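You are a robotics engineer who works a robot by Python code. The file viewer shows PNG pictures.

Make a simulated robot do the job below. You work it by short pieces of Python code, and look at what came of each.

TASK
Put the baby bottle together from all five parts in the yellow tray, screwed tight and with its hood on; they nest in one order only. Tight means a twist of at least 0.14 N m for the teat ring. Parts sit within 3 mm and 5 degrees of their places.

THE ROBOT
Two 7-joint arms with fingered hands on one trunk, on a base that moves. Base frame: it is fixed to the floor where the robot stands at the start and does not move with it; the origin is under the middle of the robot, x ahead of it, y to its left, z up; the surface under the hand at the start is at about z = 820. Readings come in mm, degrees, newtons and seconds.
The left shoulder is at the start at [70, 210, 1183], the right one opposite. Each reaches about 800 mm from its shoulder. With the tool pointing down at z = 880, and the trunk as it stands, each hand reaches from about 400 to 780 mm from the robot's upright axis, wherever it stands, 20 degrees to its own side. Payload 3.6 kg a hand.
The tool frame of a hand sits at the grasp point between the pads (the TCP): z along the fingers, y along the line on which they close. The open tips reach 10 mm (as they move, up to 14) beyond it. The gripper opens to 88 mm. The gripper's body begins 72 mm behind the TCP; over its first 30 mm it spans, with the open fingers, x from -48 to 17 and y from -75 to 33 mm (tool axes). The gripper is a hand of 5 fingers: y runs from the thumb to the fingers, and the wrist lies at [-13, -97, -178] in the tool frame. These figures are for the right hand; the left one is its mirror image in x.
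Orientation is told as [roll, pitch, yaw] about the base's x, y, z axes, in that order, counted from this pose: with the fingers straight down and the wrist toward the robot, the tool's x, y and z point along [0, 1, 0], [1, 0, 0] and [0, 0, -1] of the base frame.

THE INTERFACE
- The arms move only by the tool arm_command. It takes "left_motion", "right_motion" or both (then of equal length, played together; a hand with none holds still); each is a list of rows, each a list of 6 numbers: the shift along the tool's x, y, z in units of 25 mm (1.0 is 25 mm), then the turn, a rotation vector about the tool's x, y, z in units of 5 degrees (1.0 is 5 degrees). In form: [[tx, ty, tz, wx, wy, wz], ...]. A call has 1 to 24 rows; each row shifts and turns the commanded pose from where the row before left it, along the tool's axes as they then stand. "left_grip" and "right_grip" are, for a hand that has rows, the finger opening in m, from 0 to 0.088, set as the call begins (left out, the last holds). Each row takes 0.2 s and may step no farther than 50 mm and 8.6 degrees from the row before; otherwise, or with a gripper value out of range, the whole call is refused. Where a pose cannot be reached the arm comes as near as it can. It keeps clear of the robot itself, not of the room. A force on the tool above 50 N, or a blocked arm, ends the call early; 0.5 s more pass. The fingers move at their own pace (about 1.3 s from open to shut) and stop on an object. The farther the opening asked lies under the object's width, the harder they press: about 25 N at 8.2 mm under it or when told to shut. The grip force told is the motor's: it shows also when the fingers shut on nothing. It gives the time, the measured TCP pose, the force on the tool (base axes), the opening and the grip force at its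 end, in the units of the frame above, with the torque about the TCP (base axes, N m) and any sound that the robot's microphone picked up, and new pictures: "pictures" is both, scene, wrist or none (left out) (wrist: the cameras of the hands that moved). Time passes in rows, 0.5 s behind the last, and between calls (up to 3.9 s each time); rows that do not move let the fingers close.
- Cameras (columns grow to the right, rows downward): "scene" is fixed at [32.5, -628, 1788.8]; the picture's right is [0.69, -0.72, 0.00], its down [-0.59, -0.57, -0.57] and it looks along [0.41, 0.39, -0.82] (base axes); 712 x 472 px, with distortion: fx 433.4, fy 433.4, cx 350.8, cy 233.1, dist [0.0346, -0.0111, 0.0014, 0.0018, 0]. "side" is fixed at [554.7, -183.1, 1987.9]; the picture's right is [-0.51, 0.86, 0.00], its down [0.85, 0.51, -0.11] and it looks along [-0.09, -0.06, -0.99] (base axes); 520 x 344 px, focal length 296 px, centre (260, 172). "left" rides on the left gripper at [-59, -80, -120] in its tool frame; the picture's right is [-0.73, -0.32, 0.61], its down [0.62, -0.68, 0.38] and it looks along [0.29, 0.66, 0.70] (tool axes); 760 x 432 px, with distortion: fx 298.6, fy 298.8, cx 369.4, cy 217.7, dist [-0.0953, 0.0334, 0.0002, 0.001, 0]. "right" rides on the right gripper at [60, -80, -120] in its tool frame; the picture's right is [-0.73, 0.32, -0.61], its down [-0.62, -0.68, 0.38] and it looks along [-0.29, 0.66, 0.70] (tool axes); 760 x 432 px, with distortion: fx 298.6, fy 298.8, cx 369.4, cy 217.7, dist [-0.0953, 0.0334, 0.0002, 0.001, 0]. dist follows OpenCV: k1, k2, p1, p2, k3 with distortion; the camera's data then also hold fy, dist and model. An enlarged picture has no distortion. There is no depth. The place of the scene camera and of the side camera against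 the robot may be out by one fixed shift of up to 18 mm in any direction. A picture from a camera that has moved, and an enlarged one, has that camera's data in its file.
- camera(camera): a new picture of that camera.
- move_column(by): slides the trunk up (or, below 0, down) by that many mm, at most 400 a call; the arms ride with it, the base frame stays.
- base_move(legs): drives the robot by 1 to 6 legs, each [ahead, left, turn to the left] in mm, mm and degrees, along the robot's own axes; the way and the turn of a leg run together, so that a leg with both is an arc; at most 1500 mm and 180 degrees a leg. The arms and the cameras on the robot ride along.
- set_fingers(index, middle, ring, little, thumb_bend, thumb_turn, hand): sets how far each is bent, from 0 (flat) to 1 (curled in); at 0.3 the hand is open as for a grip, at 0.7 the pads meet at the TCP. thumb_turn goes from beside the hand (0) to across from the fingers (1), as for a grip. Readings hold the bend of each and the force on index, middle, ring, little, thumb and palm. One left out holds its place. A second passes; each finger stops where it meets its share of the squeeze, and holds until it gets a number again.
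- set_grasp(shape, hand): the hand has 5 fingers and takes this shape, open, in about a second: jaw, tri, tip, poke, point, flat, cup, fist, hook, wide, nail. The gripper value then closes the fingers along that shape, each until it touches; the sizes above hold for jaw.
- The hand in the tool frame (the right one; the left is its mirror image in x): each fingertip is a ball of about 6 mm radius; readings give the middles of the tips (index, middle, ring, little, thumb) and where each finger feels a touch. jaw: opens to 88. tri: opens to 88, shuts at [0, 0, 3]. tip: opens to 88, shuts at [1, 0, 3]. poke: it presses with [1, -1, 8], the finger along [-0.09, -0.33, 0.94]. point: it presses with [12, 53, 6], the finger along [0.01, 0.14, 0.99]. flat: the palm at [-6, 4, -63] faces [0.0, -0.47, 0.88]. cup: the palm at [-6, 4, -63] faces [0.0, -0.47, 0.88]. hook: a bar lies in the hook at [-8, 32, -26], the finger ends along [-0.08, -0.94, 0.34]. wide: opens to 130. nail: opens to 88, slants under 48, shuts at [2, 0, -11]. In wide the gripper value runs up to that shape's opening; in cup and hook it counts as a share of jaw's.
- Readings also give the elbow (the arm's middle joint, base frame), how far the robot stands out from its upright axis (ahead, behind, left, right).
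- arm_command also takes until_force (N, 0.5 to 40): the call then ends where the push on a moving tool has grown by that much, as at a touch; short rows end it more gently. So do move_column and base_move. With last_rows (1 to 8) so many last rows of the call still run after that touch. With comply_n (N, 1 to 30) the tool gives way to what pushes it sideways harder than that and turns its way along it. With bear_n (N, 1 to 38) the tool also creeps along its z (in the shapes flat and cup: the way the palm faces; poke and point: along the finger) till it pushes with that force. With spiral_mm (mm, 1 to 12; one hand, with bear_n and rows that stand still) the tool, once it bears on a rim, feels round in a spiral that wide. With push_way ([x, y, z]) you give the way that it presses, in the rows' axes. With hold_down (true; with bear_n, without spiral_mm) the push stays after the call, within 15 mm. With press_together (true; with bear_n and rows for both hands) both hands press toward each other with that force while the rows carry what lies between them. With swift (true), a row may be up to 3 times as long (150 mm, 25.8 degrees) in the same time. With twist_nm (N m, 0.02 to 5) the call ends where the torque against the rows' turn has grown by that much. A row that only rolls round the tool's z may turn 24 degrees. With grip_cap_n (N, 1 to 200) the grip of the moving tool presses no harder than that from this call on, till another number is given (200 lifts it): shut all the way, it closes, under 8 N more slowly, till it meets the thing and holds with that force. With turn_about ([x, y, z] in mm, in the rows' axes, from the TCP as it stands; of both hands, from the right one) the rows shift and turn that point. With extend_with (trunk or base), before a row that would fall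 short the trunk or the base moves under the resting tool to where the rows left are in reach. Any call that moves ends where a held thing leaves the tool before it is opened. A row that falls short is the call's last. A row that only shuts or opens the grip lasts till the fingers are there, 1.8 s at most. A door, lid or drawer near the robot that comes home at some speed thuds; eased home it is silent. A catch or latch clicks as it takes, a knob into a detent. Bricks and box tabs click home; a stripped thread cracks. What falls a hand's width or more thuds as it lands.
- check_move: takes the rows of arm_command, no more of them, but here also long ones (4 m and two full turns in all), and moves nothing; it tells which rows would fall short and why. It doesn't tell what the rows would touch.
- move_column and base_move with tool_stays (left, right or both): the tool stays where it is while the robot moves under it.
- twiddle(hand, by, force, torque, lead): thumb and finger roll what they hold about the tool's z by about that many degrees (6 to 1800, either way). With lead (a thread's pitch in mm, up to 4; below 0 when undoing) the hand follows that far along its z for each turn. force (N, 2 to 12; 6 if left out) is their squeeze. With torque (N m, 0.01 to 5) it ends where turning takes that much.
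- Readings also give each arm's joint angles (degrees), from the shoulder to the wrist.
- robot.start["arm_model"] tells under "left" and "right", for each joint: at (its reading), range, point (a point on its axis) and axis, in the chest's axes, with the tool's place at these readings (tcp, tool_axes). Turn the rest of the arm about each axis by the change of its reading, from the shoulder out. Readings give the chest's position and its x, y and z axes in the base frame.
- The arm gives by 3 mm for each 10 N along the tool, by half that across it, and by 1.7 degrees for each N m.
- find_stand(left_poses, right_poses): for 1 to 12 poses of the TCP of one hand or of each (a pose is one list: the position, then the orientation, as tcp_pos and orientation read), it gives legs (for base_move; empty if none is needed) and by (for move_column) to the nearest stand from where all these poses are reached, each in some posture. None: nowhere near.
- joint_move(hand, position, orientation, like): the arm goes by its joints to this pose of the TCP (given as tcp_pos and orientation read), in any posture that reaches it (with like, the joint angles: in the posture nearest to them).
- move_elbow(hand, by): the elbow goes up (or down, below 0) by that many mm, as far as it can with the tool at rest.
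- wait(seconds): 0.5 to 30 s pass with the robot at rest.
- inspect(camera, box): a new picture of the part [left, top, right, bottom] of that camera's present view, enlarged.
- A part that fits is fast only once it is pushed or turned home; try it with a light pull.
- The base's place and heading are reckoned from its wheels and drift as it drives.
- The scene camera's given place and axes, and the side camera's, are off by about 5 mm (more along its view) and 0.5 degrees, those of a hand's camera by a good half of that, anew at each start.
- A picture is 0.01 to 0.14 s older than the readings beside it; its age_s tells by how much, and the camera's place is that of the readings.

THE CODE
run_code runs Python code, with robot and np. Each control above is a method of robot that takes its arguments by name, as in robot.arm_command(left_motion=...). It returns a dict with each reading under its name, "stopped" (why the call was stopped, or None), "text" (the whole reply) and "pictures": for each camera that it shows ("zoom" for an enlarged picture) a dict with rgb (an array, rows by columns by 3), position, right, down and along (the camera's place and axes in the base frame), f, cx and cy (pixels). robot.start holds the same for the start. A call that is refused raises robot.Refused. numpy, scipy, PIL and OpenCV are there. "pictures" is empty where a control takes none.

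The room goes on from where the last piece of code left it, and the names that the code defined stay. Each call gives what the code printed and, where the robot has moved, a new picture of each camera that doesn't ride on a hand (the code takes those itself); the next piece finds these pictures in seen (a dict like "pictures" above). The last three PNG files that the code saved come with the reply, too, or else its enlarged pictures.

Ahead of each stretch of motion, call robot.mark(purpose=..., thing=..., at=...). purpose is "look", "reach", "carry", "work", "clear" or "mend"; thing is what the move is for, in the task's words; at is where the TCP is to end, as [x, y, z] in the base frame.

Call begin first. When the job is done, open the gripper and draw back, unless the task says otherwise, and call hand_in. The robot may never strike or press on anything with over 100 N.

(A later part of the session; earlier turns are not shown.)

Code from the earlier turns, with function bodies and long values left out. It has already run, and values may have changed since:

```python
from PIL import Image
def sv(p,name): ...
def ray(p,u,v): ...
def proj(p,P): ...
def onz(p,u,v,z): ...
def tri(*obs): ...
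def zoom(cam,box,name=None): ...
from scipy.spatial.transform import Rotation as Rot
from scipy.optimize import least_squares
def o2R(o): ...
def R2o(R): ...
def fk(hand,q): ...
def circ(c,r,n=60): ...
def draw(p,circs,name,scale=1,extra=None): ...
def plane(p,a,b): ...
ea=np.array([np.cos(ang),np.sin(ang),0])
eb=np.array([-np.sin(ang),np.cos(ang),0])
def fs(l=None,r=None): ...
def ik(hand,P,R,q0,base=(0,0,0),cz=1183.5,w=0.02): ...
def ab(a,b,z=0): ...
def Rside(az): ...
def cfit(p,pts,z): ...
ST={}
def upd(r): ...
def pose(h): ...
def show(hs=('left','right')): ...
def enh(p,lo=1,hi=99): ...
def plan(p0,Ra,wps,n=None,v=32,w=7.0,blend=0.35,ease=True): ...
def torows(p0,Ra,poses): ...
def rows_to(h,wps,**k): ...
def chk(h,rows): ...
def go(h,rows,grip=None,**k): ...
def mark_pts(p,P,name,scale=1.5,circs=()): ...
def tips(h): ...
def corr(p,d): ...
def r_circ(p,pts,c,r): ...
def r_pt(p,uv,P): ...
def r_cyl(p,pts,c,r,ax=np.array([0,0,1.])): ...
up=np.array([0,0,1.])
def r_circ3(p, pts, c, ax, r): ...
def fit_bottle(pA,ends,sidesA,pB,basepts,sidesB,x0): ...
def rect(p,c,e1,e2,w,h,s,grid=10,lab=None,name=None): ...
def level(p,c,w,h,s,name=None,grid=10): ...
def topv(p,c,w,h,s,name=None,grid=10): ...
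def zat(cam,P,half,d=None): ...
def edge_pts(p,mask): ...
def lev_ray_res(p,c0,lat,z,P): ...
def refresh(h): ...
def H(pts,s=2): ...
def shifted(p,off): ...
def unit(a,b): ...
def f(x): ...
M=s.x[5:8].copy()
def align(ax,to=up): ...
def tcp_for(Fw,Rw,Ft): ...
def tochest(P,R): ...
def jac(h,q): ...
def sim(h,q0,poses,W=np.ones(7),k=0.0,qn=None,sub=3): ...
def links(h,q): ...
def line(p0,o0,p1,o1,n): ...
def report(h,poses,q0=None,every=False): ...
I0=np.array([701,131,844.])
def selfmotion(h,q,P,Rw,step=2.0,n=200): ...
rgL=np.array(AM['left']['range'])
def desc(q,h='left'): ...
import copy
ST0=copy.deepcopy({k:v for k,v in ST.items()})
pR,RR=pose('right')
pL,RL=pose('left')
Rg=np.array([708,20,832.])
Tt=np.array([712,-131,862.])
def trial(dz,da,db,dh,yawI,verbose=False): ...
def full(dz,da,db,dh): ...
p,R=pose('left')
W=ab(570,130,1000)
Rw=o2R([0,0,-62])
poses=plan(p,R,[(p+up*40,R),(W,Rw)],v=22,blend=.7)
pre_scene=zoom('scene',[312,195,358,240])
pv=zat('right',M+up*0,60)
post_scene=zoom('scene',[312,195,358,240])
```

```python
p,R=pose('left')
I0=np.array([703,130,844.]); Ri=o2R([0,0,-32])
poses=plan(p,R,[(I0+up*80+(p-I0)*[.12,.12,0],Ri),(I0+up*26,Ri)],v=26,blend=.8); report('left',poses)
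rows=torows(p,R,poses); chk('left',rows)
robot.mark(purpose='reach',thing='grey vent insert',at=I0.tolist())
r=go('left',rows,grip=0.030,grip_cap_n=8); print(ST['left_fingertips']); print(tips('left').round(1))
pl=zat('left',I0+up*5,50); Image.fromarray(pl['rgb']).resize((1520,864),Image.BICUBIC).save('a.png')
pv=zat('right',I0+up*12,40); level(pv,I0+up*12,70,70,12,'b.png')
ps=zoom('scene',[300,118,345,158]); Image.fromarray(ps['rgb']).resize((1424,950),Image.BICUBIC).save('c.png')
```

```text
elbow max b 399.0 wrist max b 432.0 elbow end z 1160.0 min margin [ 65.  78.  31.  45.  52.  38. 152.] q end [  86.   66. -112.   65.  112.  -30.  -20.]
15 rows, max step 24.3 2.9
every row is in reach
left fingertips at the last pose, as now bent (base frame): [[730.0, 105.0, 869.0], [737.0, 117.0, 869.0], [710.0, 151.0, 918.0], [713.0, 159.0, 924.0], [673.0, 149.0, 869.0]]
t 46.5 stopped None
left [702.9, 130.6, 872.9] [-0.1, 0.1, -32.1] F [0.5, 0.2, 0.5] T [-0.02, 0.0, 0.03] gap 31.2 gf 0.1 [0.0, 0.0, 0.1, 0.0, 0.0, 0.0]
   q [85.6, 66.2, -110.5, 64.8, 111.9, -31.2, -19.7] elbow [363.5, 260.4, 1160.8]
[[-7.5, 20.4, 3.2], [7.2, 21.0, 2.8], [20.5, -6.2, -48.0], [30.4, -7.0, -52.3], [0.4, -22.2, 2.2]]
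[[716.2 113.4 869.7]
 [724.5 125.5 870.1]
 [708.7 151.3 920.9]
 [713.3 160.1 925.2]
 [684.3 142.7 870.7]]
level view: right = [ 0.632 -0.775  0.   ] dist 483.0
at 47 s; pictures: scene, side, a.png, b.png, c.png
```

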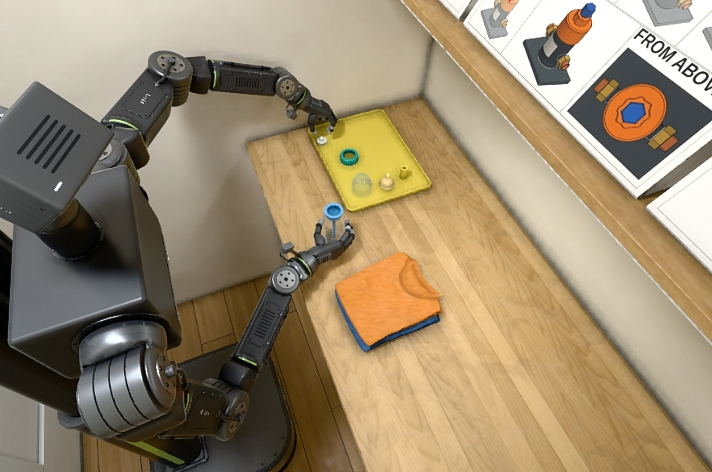

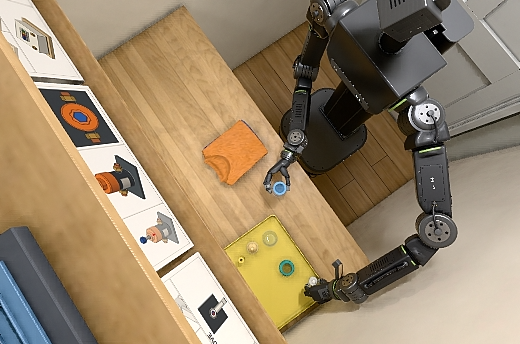

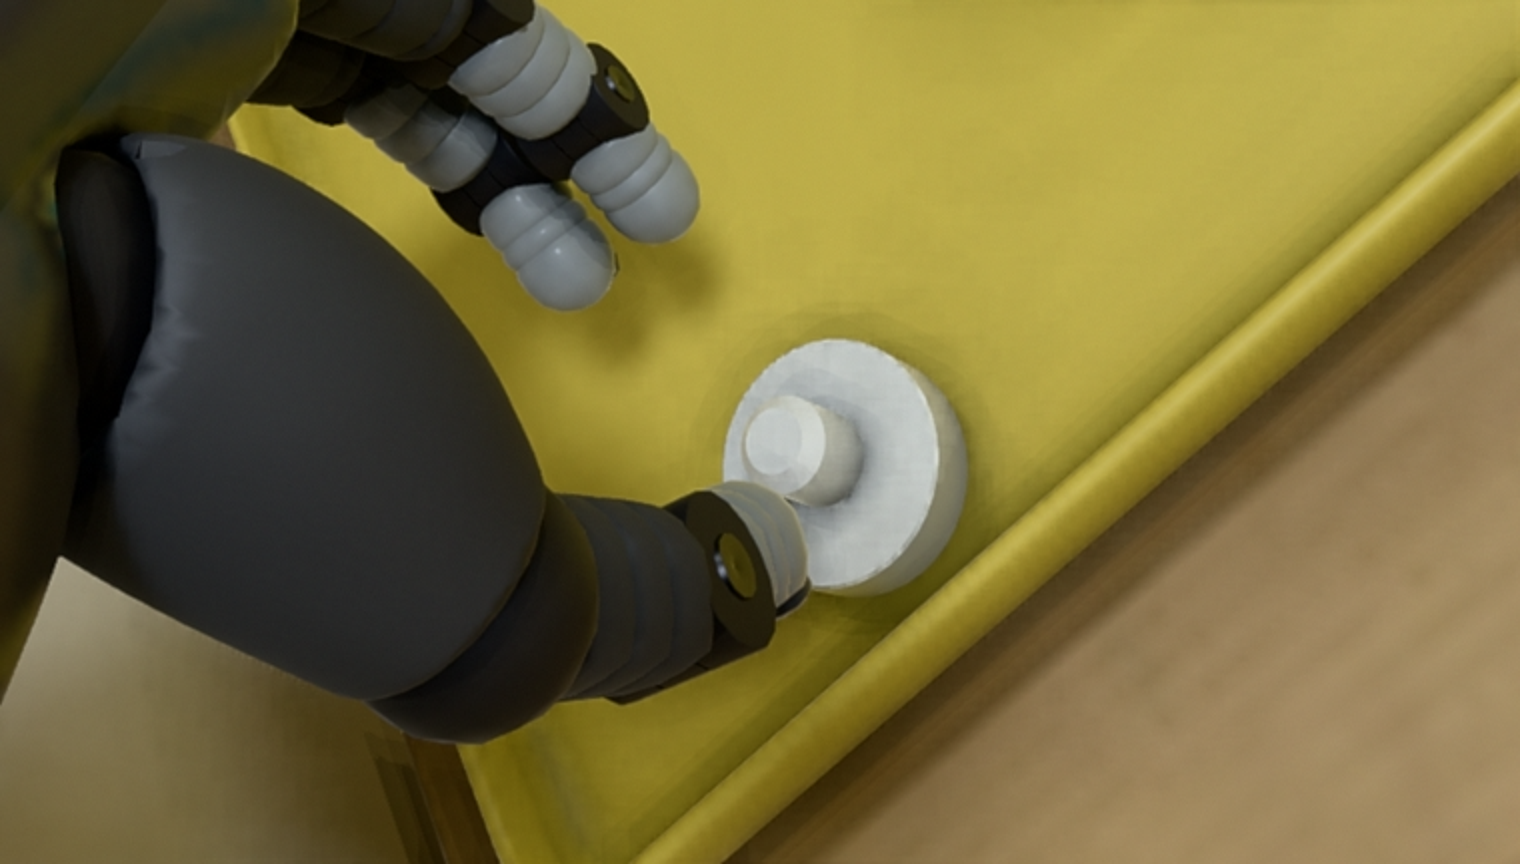

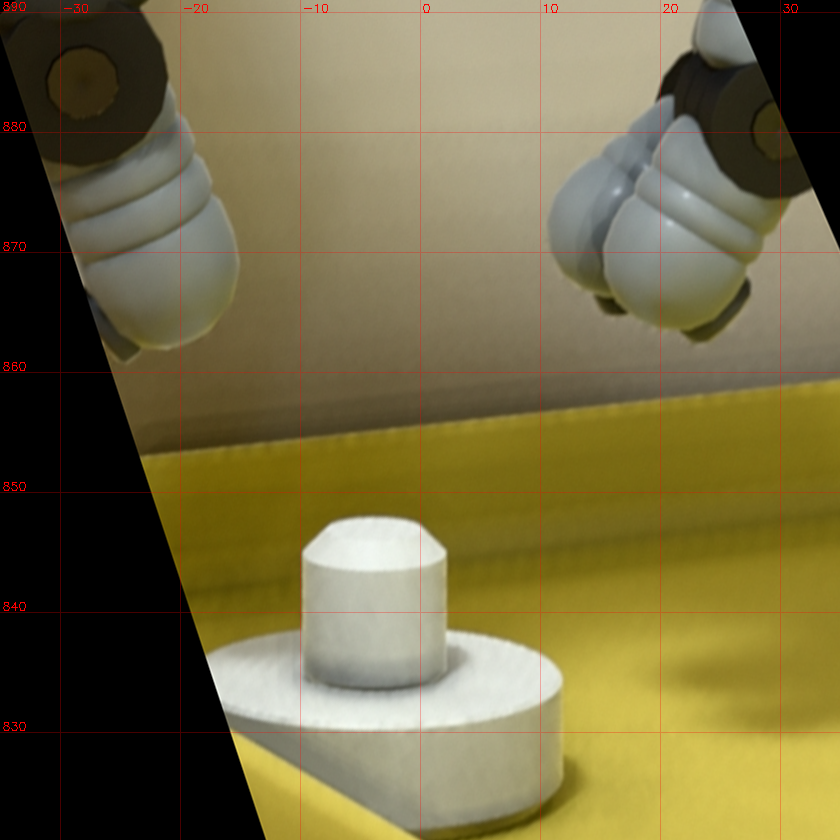

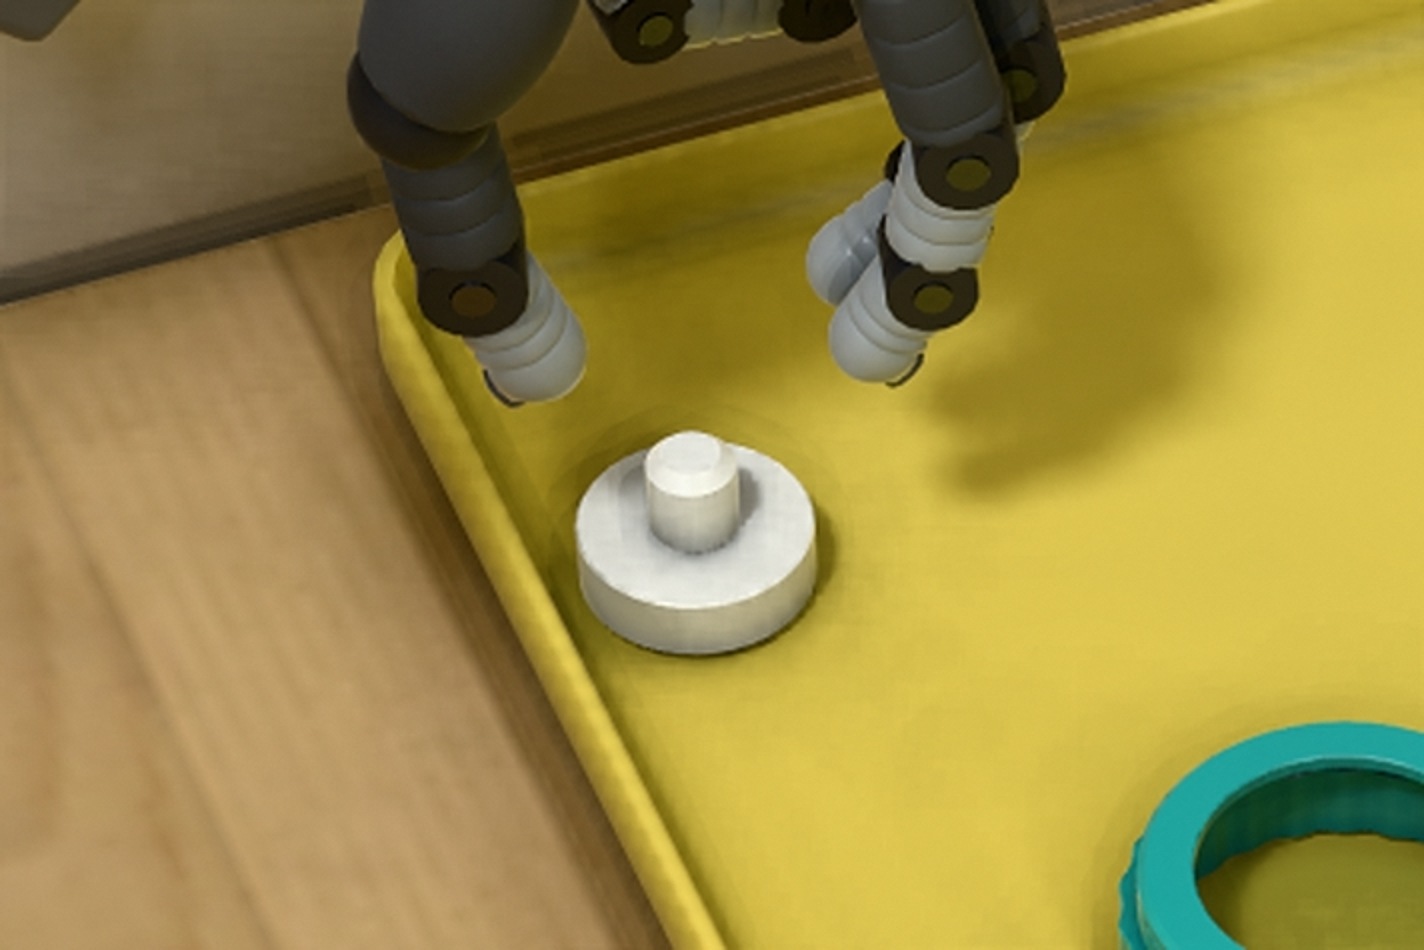

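```python
def lray(p,c0,lat,z):
    c0=np.array(c0,float); d=c0-p['position']; d[2]=0; d/=np.linalg.norm(d); e1=np.cross(d,up)
    Q=np.array([c0[0],c0[1],z])+lat*e1; o=np.array(p['position']); return o,(Q-o)/np.linalg.norm(Q-o)
def pray(p,u,v,s=2): return ray(p,(u+.5)/s-.5,(v+.5)/s-.5)
def offs(rays,Ps):
    return np.mean([(lambda e:e-d*(e@d))(P-o) for (o,d),P in zip(rays,Ps)],0)
def meet(rays):
    A=np.zeros((3,3));b=np.zeros(3)
    for o,d in rays: Mx=np.eye(3)-np.outer(d,d);A+=Mx;b+=Mx@o
    X=np.linalg.solve(A,b); return X.round(1),[round(float(np.linalg.norm(np.cross(X-o,d))),1) for o,d in rays]
def sh(r,o): return r[0]+o,r[1]
T=tips('left')
oL=offs([pray(pl,653,197),pray(pl,567,263)],T[:2]); 
oRr=offs([lray(pv,I0,21.3,869.6),lray(pv,I0,16.5,871.8),lray(pv,I0,-21.6,868.6)],T[[0,1,4]])
oSs=offs([pray(ps,873,339),pray(ps,849,263),pray(ps,538,354)],T[[0,1,4]])
print(oL.round(1),oRr.round(1),oSs.round(1))
print('knob top',meet([sh(pray(pl,773,441),oL),sh(lray(pv,I0,-3.8,847.0),oRr),sh(pray(ps,691,452),oSs)]))
print('disc top',meet([sh(pray(pl,829,463),oL),sh(lray(pv,I0,-3.8,834.4),oRr),sh(pray(ps,696,523),oSs)]))
for z in [830,835,840]:
    print(z,[ (onz(shifted(pl,oL),u/2,v/2,z)@ea).round(1) for u,v in [(850,690),(1100,480)]],[ (onz(shifted(ps,oSs),u/2,v/2,z)@ea).round(1) for u,v in [(455,480),(575,705)]])
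o,d=sh(lray(pv,I0,-8,825.5),oRr); print([ (round((o+d*(z-o[2])/d[2])@ea,1)) for z in [830,835,840]])
```

```text
[0.8 3.  0.8] [-0.   0.2  0.6] [-2.1 -4.1 -5. ]
knob top (array([701.9, 133.5, 847.6]), [0.9, 0.6, 0.3])
disc top (array([701.8, 133.6, 835. ]), [0.7, 0.5, 0.3])
830 [np.float64(565.7), np.float64(564.7)] [np.float64(559.9), np.float64(560.6)]
835 [np.float64(563.8), np.float64(562.9)] [np.float64(558.5), np.float64(559.1)]
840 [np.float64(562.0), np.float64(561.0)] [np.float64(557.1), np.float64(557.7)]
[np.float64(574.8), np.float64(567.3), np.float64(559.7)]
at 47 s; pictures: none, as the robot has not moved
```

```python
p,R=pose('left')
Gi=np.array([701.9,133.5,845.6])-0.4*R[:,1]
robot.mark(purpose='reach',thing='grey vent insert',at=Gi.tolist())
poses=plan(p,R,[(Gi+up*17,Ri),(Gi,Ri)],n=7)
r=go('left',torows(p,R,poses),grip=0.019,until_force=2.5); print(ST['left_fingertips']); print(tips('left').round(1))
pv=zat('right',I0+up*2,40); level(pv,I0+up*2,60,50,14,'a.png')
pl=zat('left',I0,35); sv(pl,'b.png')
ps=zoom('scene',[305,125,340,155],'c.png')
```

```text
t 48.4 stopped None
left [703.5, 132.8, 845.0] [-0.1, 0.0, -32.1] F [-0.4, -0.1, 0.1] T [-0.02, -0.02, 0.01] gap 19.4 gf 0.1 [0.1, 0.0, 0.0, 0.0, 0.0, 0.0]
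   q [80.3, 64.8, -108.4, 62.0, 115.2, -28.6, -23.7] elbow [366.5, 254.2, 1143.9]
[[-7.1, 15.6, 3.4], [6.0, 15.5, 2.9], [20.6, -6.3, -45.1], [31.2, -6.9, -52.0], [-0.1, -16.2, 2.8]]
[[712.9 118.5 841.6]
 [719.8 129.6 842.1]
 [709.2 153.7 890.1]
 [714.3 163.  896.9]
 [689.7 141.3 842.2]]
level view: right = [ 0.631 -0.776  0.   ] dist 486.0
at 48 s; pictures: scene, side, a.png, b.png, c.png
```

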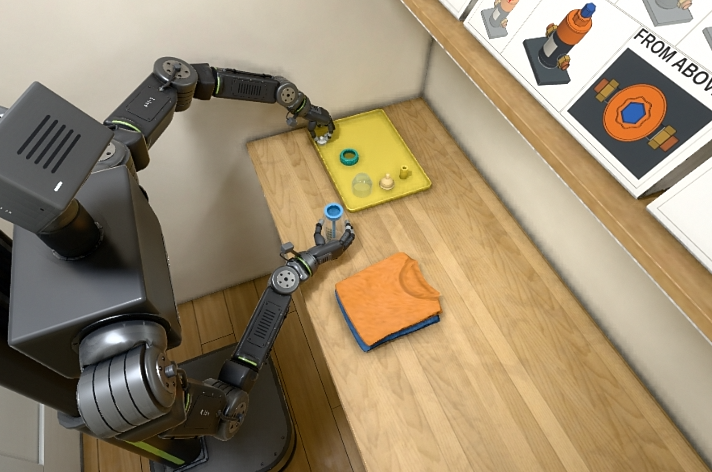

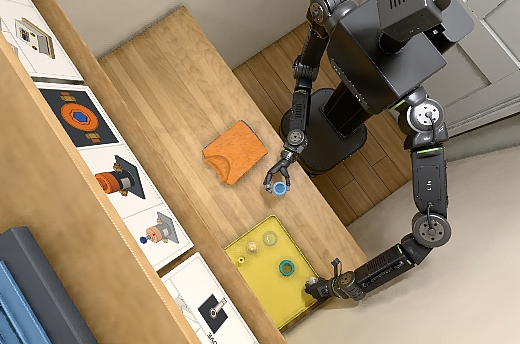

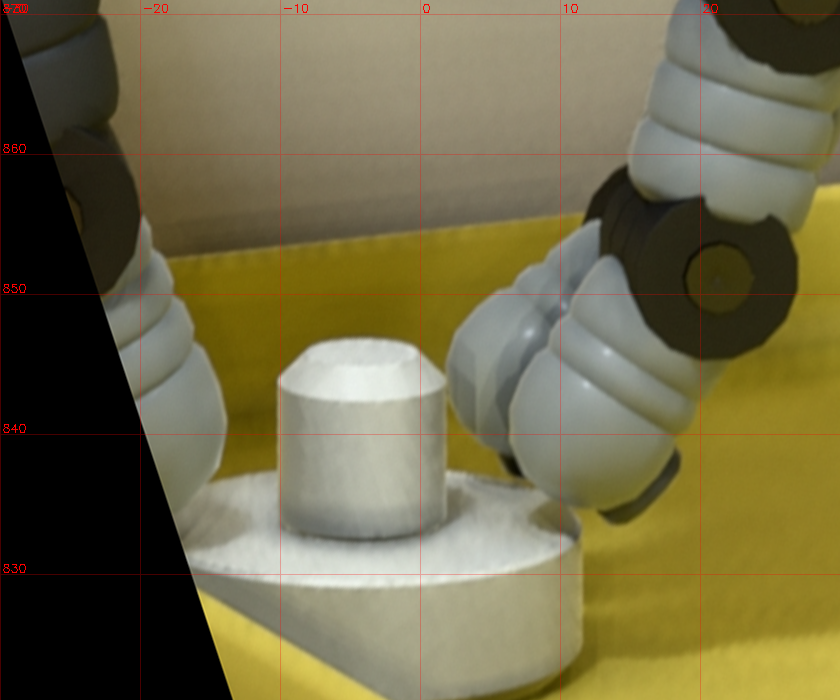

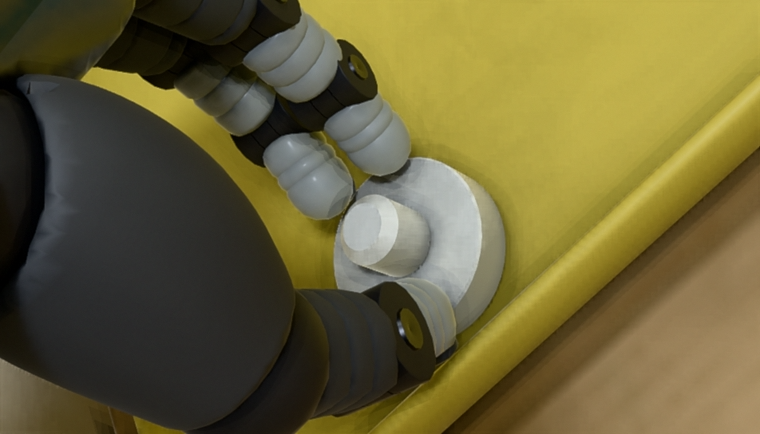

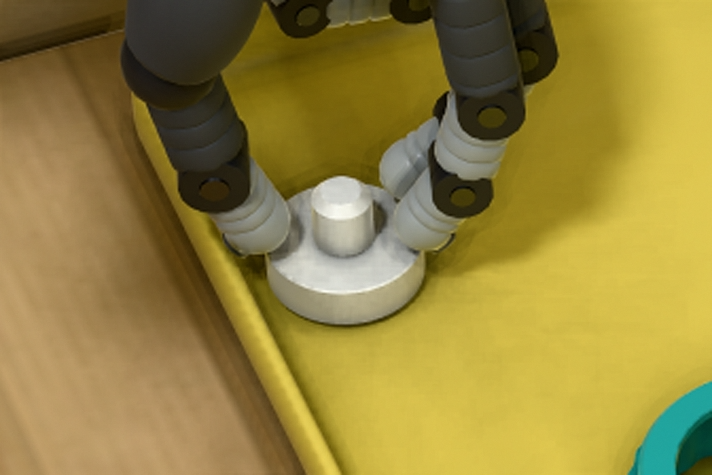

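```python
r=go('left',[[0,0,0.8/25,0,0,0]]+[[0]*6]*4,grip=0.0,grip_cap_n=8); print(ST['left_fingertips'],ST.get('left_touch'))
pv=zat('right',I0+up*2,40); level(pv,I0+up*2,60,50,14,'a.png')
pl=zat('left',I0,35); sv(pl,'b.png')
```

```text
t 50.2 stopped None
left [703.4, 133.3, 843.6] [-0.1, 0.0, -32.1] F [0.2, 0.3, 0.8] T [-0.01, -0.02, -0.04] gap 5.1 gf 7.6 [5.0, 3.5, 0.1, 0.0, 7.2, 0.1]
   q [80.1, 64.7, -108.2, 61.9, 115.3, -28.6, -23.8] elbow [366.5, 254.2, 1143.9]
[[-8.0, 8.0, 3.1], [6.2, 6.8, 2.5], [21.2, -5.7, -52.0], [31.1, -5.6, -57.2], [0.0, -9.0, 2.1]] [[-5.3, 6.1, 4.7], [4.1, 4.8, 4.5], None, None, [-0.7, -5.4, 3.3]]
level view: right = [ 0.631 -0.776  0.   ] dist 486.0
at 50 s; pictures: scene, side, a.png, b.png
```

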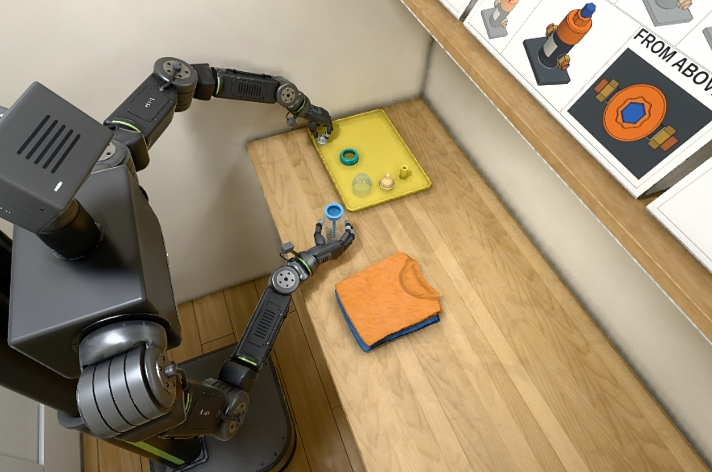

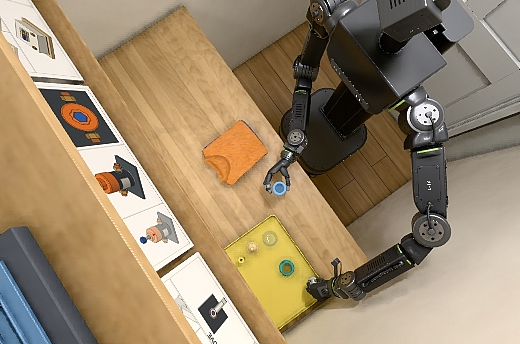

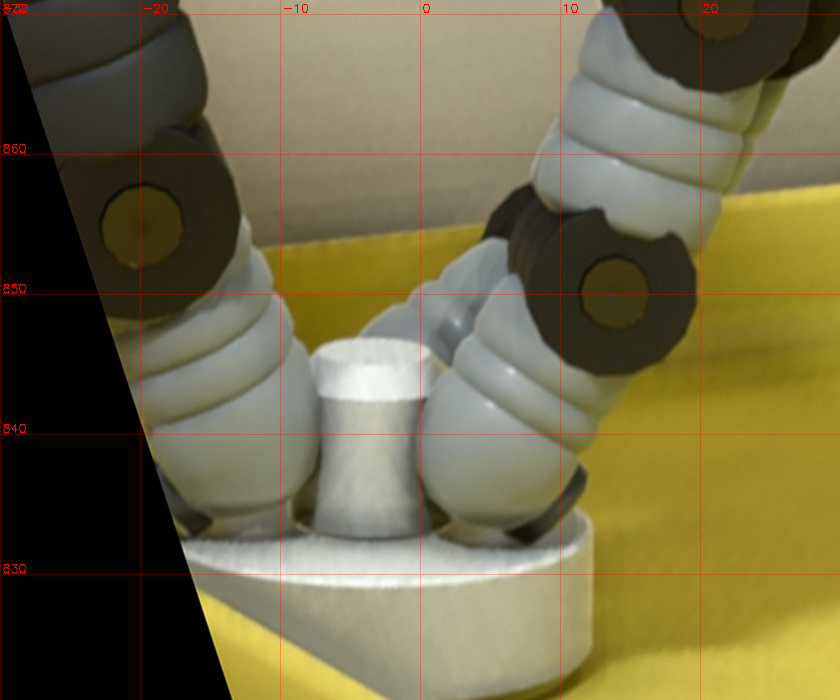

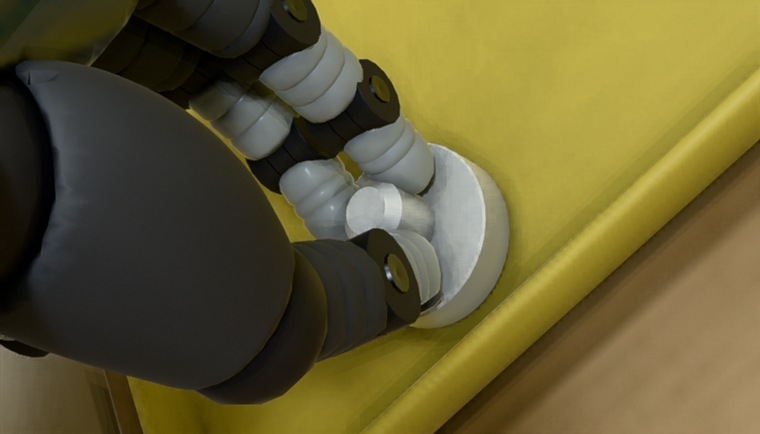

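```python
p,R=pose('left'); C=np.array([474.8,-159.3,950.]); Rb=o2R([0,0,-72])
poses=plan(p,R,[(p+up*55,R),(C+up*58+(p-C)*[.3,.3,0],o2R([0,0,-62])),(C+up*52,Rb),(C+up*29,Rb)],v=26,blend=.5); report('left',poses)
rows=torows(p,R,poses); chk('left',rows)
robot.mark(purpose='carry',thing='grey vent insert',at=(C+up*8).tolist())
r=go('left',rows); print(ST['left_fingertips'],ST.get('left_touch'))
def views(C,h=12,half=45,sbox=(315,192,352,226)):
    global pv,ps,pl
    pv=zat('right',C+up*h,half+5); level(pv,C+up*h,80,60,14,'a.png')
    ps=zoom('scene',sbox); Image.fromarray(ps['rgb']).resize((1424,950),Image.BICUBIC).save('b.png')
    pl=zat('left',C+up*h,half-5); Image.fromarray(pl['rgb']).resize((1520,864),Image.BICUBIC).save('c.png')
views(C)
```

```text
elbow max b 407.0 wrist max b 436.0 elbow end z 1214.0 min margin [ 64.  74.  35.  28.  50.  34. 149.] q end [ 102.   56. -110.  116.   82.  -43.   17.]
21 rows, max step 24.7 2.6
every row is in reach
left fingertips at the last pose, as now bent (base frame): [[469.0, -171.0, 974.0], [483.0, -165.0, 974.0], [492.0, -149.0, 1029.0], [501.0, -146.0, 1034.0], [471.0, -152.0, 975.0]]
t 54.9 stopped None
left [474.5, -160.3, 978.3] [0.2, 0.1, -71.6] F [0.3, 0.6, -0.1] T [-0.02, 0.0, 0.02] gap 6.1 gf 8.2 [4.4, 3.2, 0.1, 0.1, 6.5, 0.1]
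   q [103.6, 55.6, -111.3, 117.2, 80.7, -41.9, 18.5] elbow [392.4, 216.1, 1218.2]
[[-7.3, 7.6, 2.7], [7.8, 6.9, 3.4], [21.1, -3.8, -54.8], [31.6, -5.1, -59.4], [0.0, -9.0, 2.1]] [[-4.5, 5.3, 3.2], [4.4, 4.6, 3.0], None, None, [-1.0, -5.4, 2.3]]
level view: right = [ 0.063 -0.998  0.   ] dist 139.0
at 55 s; pictures: scene, side, a.png, b.png, c.png
```

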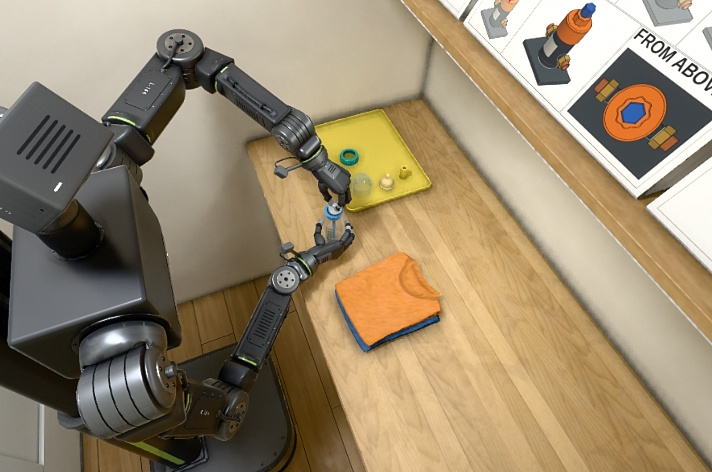

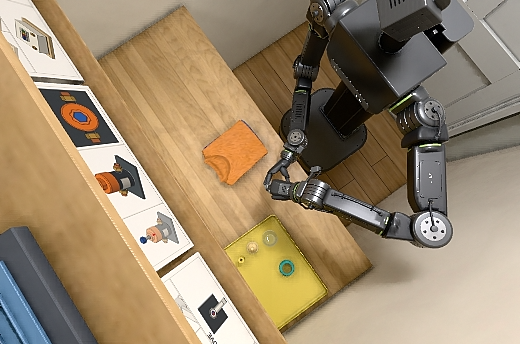

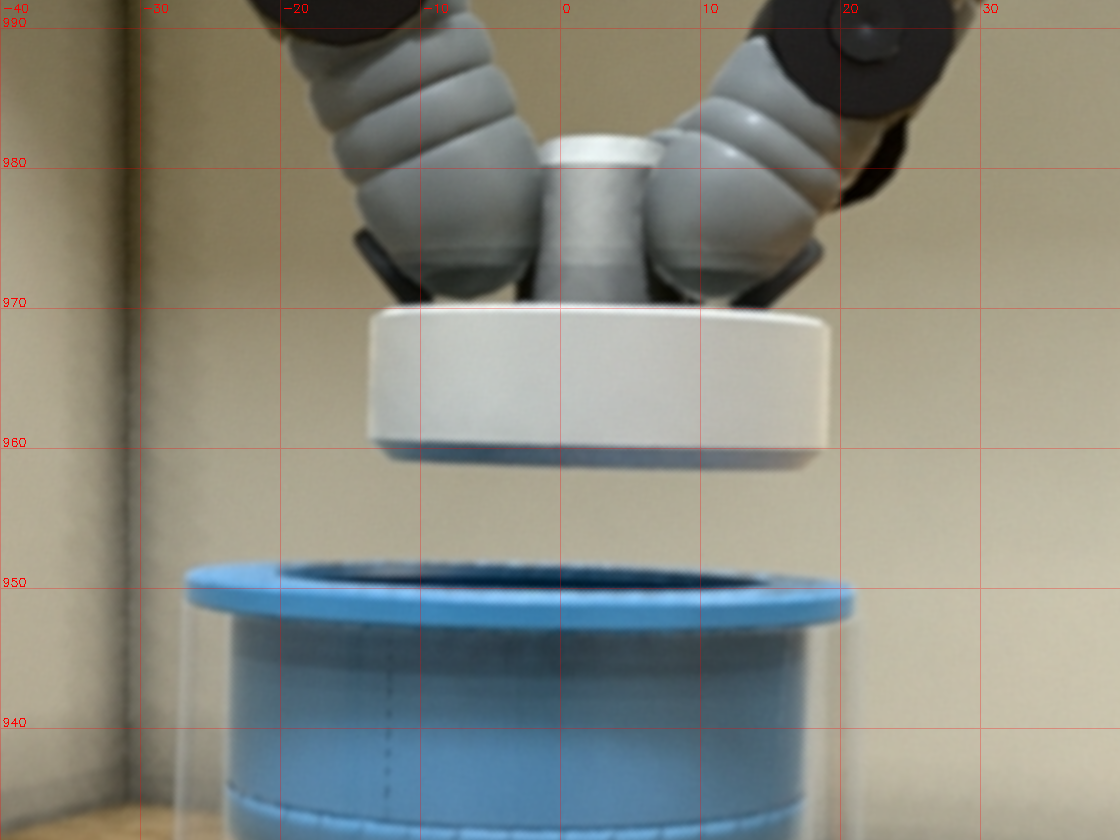

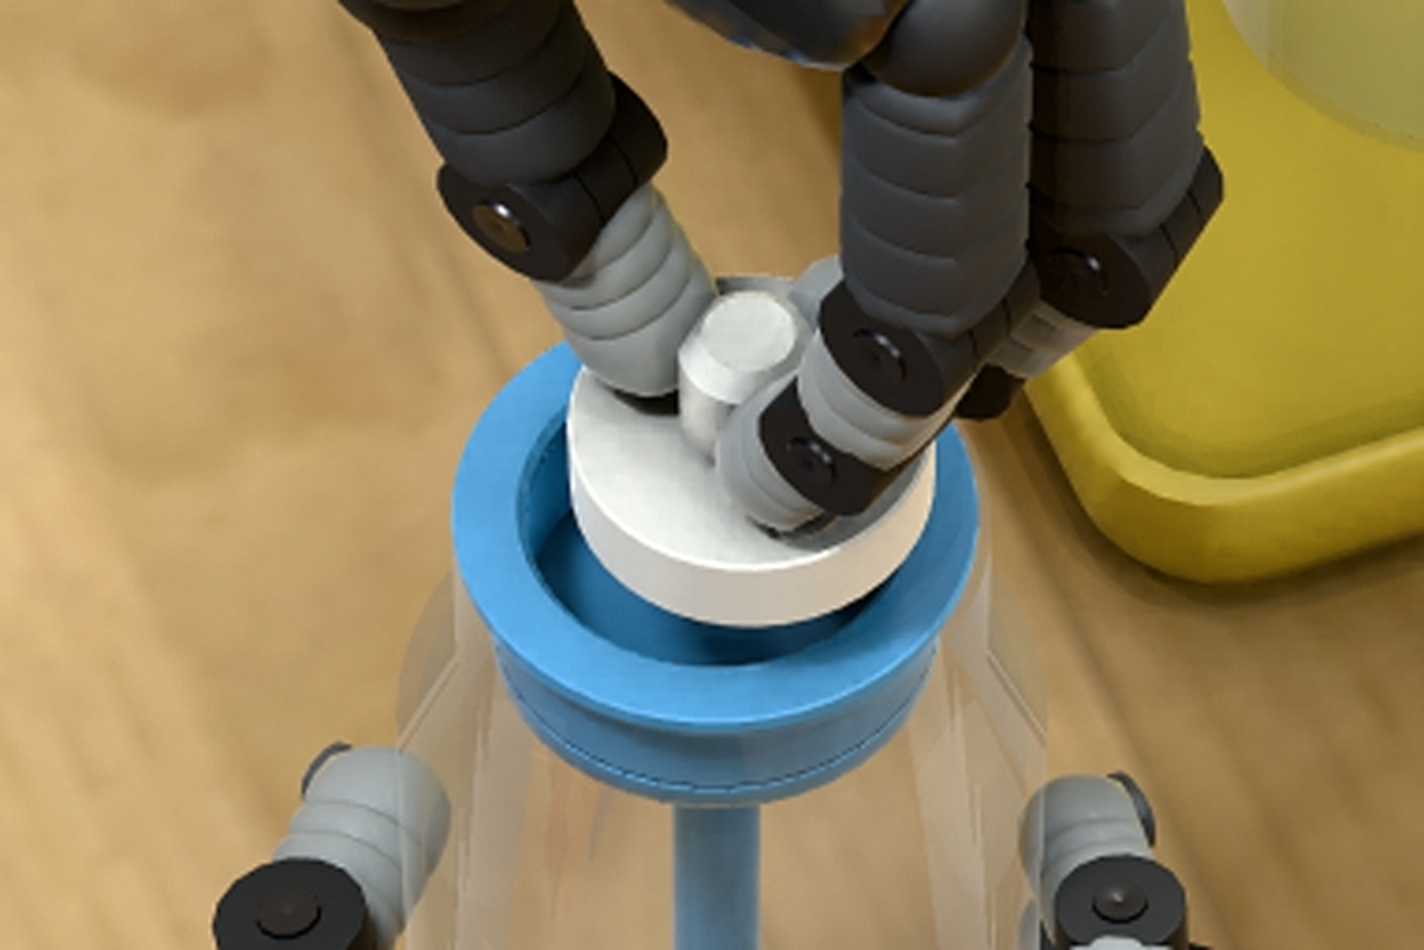

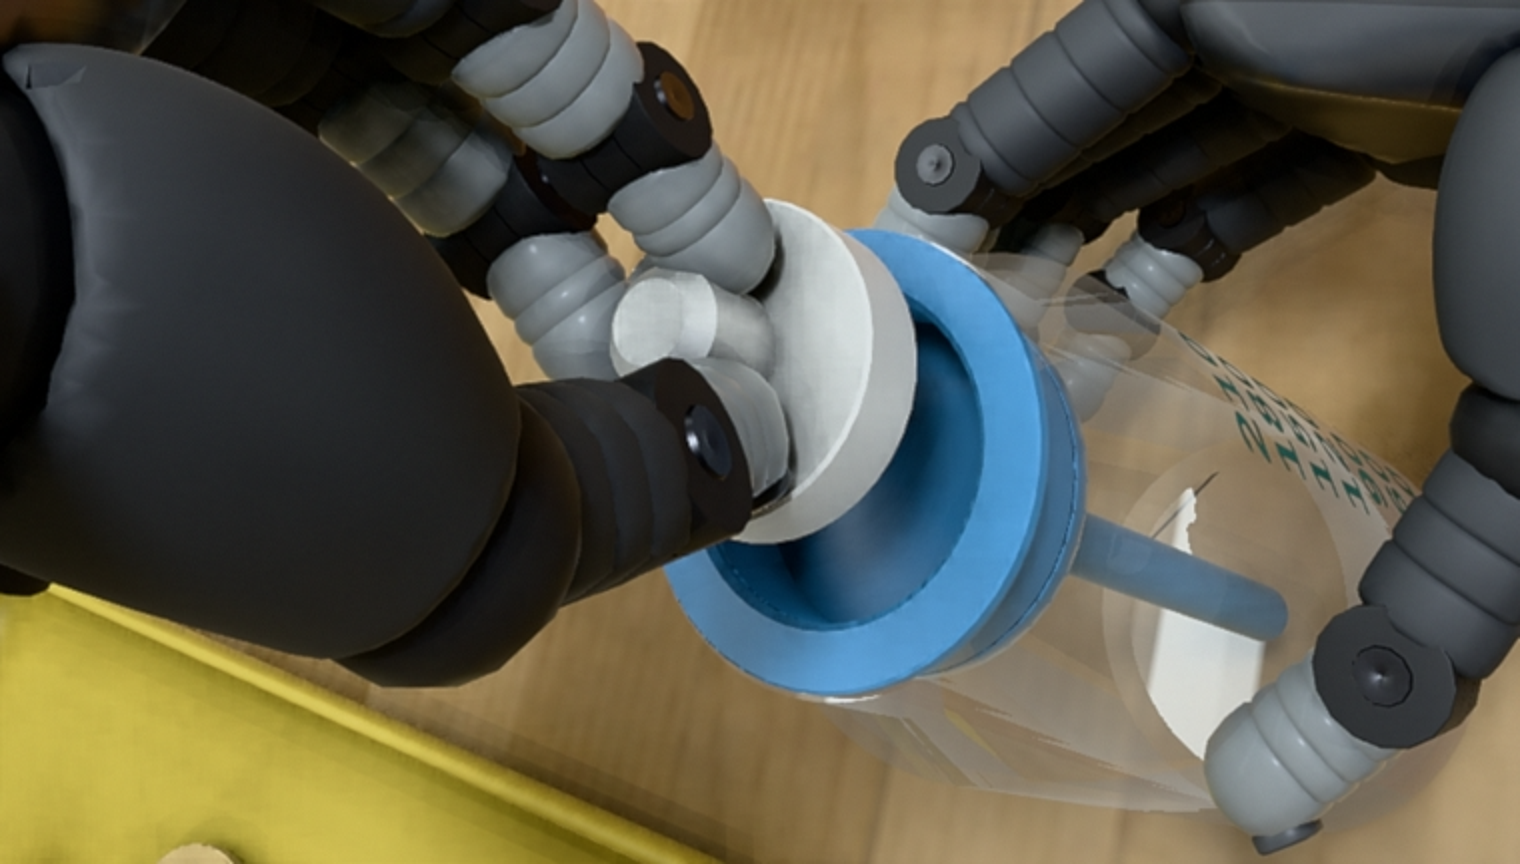

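```python
def anchor(p,pts,c,r,ax=up,wd=1/6.):
    """shift of camera p so that its outline points lie on the circle (c,r)"""
    s=least_squares(lambda o:np.r_[r_circ3(shifted(p,o),pts,np.array(c,float),ax,r)*4,o*wd],np.zeros(3)); return shifted(p,s.x),s.x.round(1),(s.fun[:-3]/4).round(1)
def anchor_lev(p,c0,latL,latR,z,c,r):
    rl=lray(p,c0,latL,z); rr=lray(p,c0,latR,z); d=rl[1]+rr[1]; d/=np.linalg.norm(d); a=np.arccos(rl[1]@rr[1])/2
    return np.array(c)-d*r/np.sin(a)-rl[0]
def lev_pos(p,c0,latL,latR,z,r,o):
    rl=lray(p,c0,latL,z); rr=lray(p,c0,latR,z); d=rl[1]+rr[1]; d/=np.linalg.norm(d); a=np.arccos(rl[1]@rr[1])/2
    return rl[0]+o+d*r/np.sin(a)
pS,o1,e1=anchor(ps,H([(452,510),(470,435),(520,375),(565,342),(475,600),(540,670),(630,712),(720,722),(820,703),(910,650),(965,575),(979,510),(962,432)]),C,22.5)
pL_,o2,e2=anchor(pl,H([(665,565),(700,635),(760,678),(830,692),(900,675),(965,615),(1015,530),(1037,430),(1028,350),(990,280),(930,242),(870,229)]),C,22.5)
oV=anchor_lev(pv,C,-26.8,21.0,950.6,C,22.5); print(o1,e1,o2,e2,oV.round(1))
dS=H([(567,420),(580,370),(590,495),(650,545),(750,567),(850,545),(915,495),(935,445),(720,279),(790,278)])
dLp=H([(770,199),(820,220),(860,280),(872,340),(860,410),(820,475),(780,505)])
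def f(x):
    D=x[:3]; r=x[3]
    e=lev_pos(pv,C,-13.6,19.3,969.2,r,oV)-D
    return np.r_[r_circ3(pS,dS,D,up,r)*2,r_circ3(pL_,dLp,D,up,r)*2,e*[1,6,6]]
s=least_squares(f,np.r_[C+up*18,15.5]); print(s.x.round(2),s.fun.round(1)); D=s.x[:3]; print('offset',(D-C).round(1))
```

```text
[ 10.3  -0.3 -19.1] [-0.1 -0.3 -0.2 -0.2  0.   0.  -0.1 -0.2 -0.2 -0.1 -0.1 -0.1 -0.2] [0.1 1.3 0.2] [ 0.4 -0.3 -0.2 -0.3 -0.2  0.7  0.7 -0.  -0.6 -0.7  0.1  0.6] [ 6.4 -2.3 -1. ]
[ 474.33 -164.61  967.55   15.56] [ 0.4  0.3  0.2  0.  -0.1 -0.6 -1.2 -0.8  0.1 -0.2  1.5  0.6 -0.  -0.9
 -1.4 -1.2 -0.6  0.4 -0.4  1.2]
offset [-0.5 -5.3 17.6]
at 55 s; pictures: none, as the robot has not moved
```

```python
p,R=pose('left')
poses=[(p+np.array([0.3,3.2,-1.2]),R),(p+np.array([0.5,5.3,-3]),R),(p+np.array([0.5,5.3,-4.5]),R)]
r=go('left',torows(p,R,poses))
views(C,8)
```

```text
t 56.0 stopped None
left [474.6, -156.3, 972.2] [0.3, 0.0, -71.6] F [-0.1, -0.8, 0.4] T [-0.02, -0.01, 0.0] gap 6.1 gf 7.9 [4.4, 3.1, 0.0, 0.0, 6.5, 0.0]
   q [103.0, 56.6, -111.6, 117.3, 80.4, -41.4, 17.5] elbow [389.5, 220.4, 1213.8]
level view: right = [ 0.063 -0.998  0.   ] dist 139.0
at 56 s; pictures: scene, side, a.png, b.png, c.png
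```

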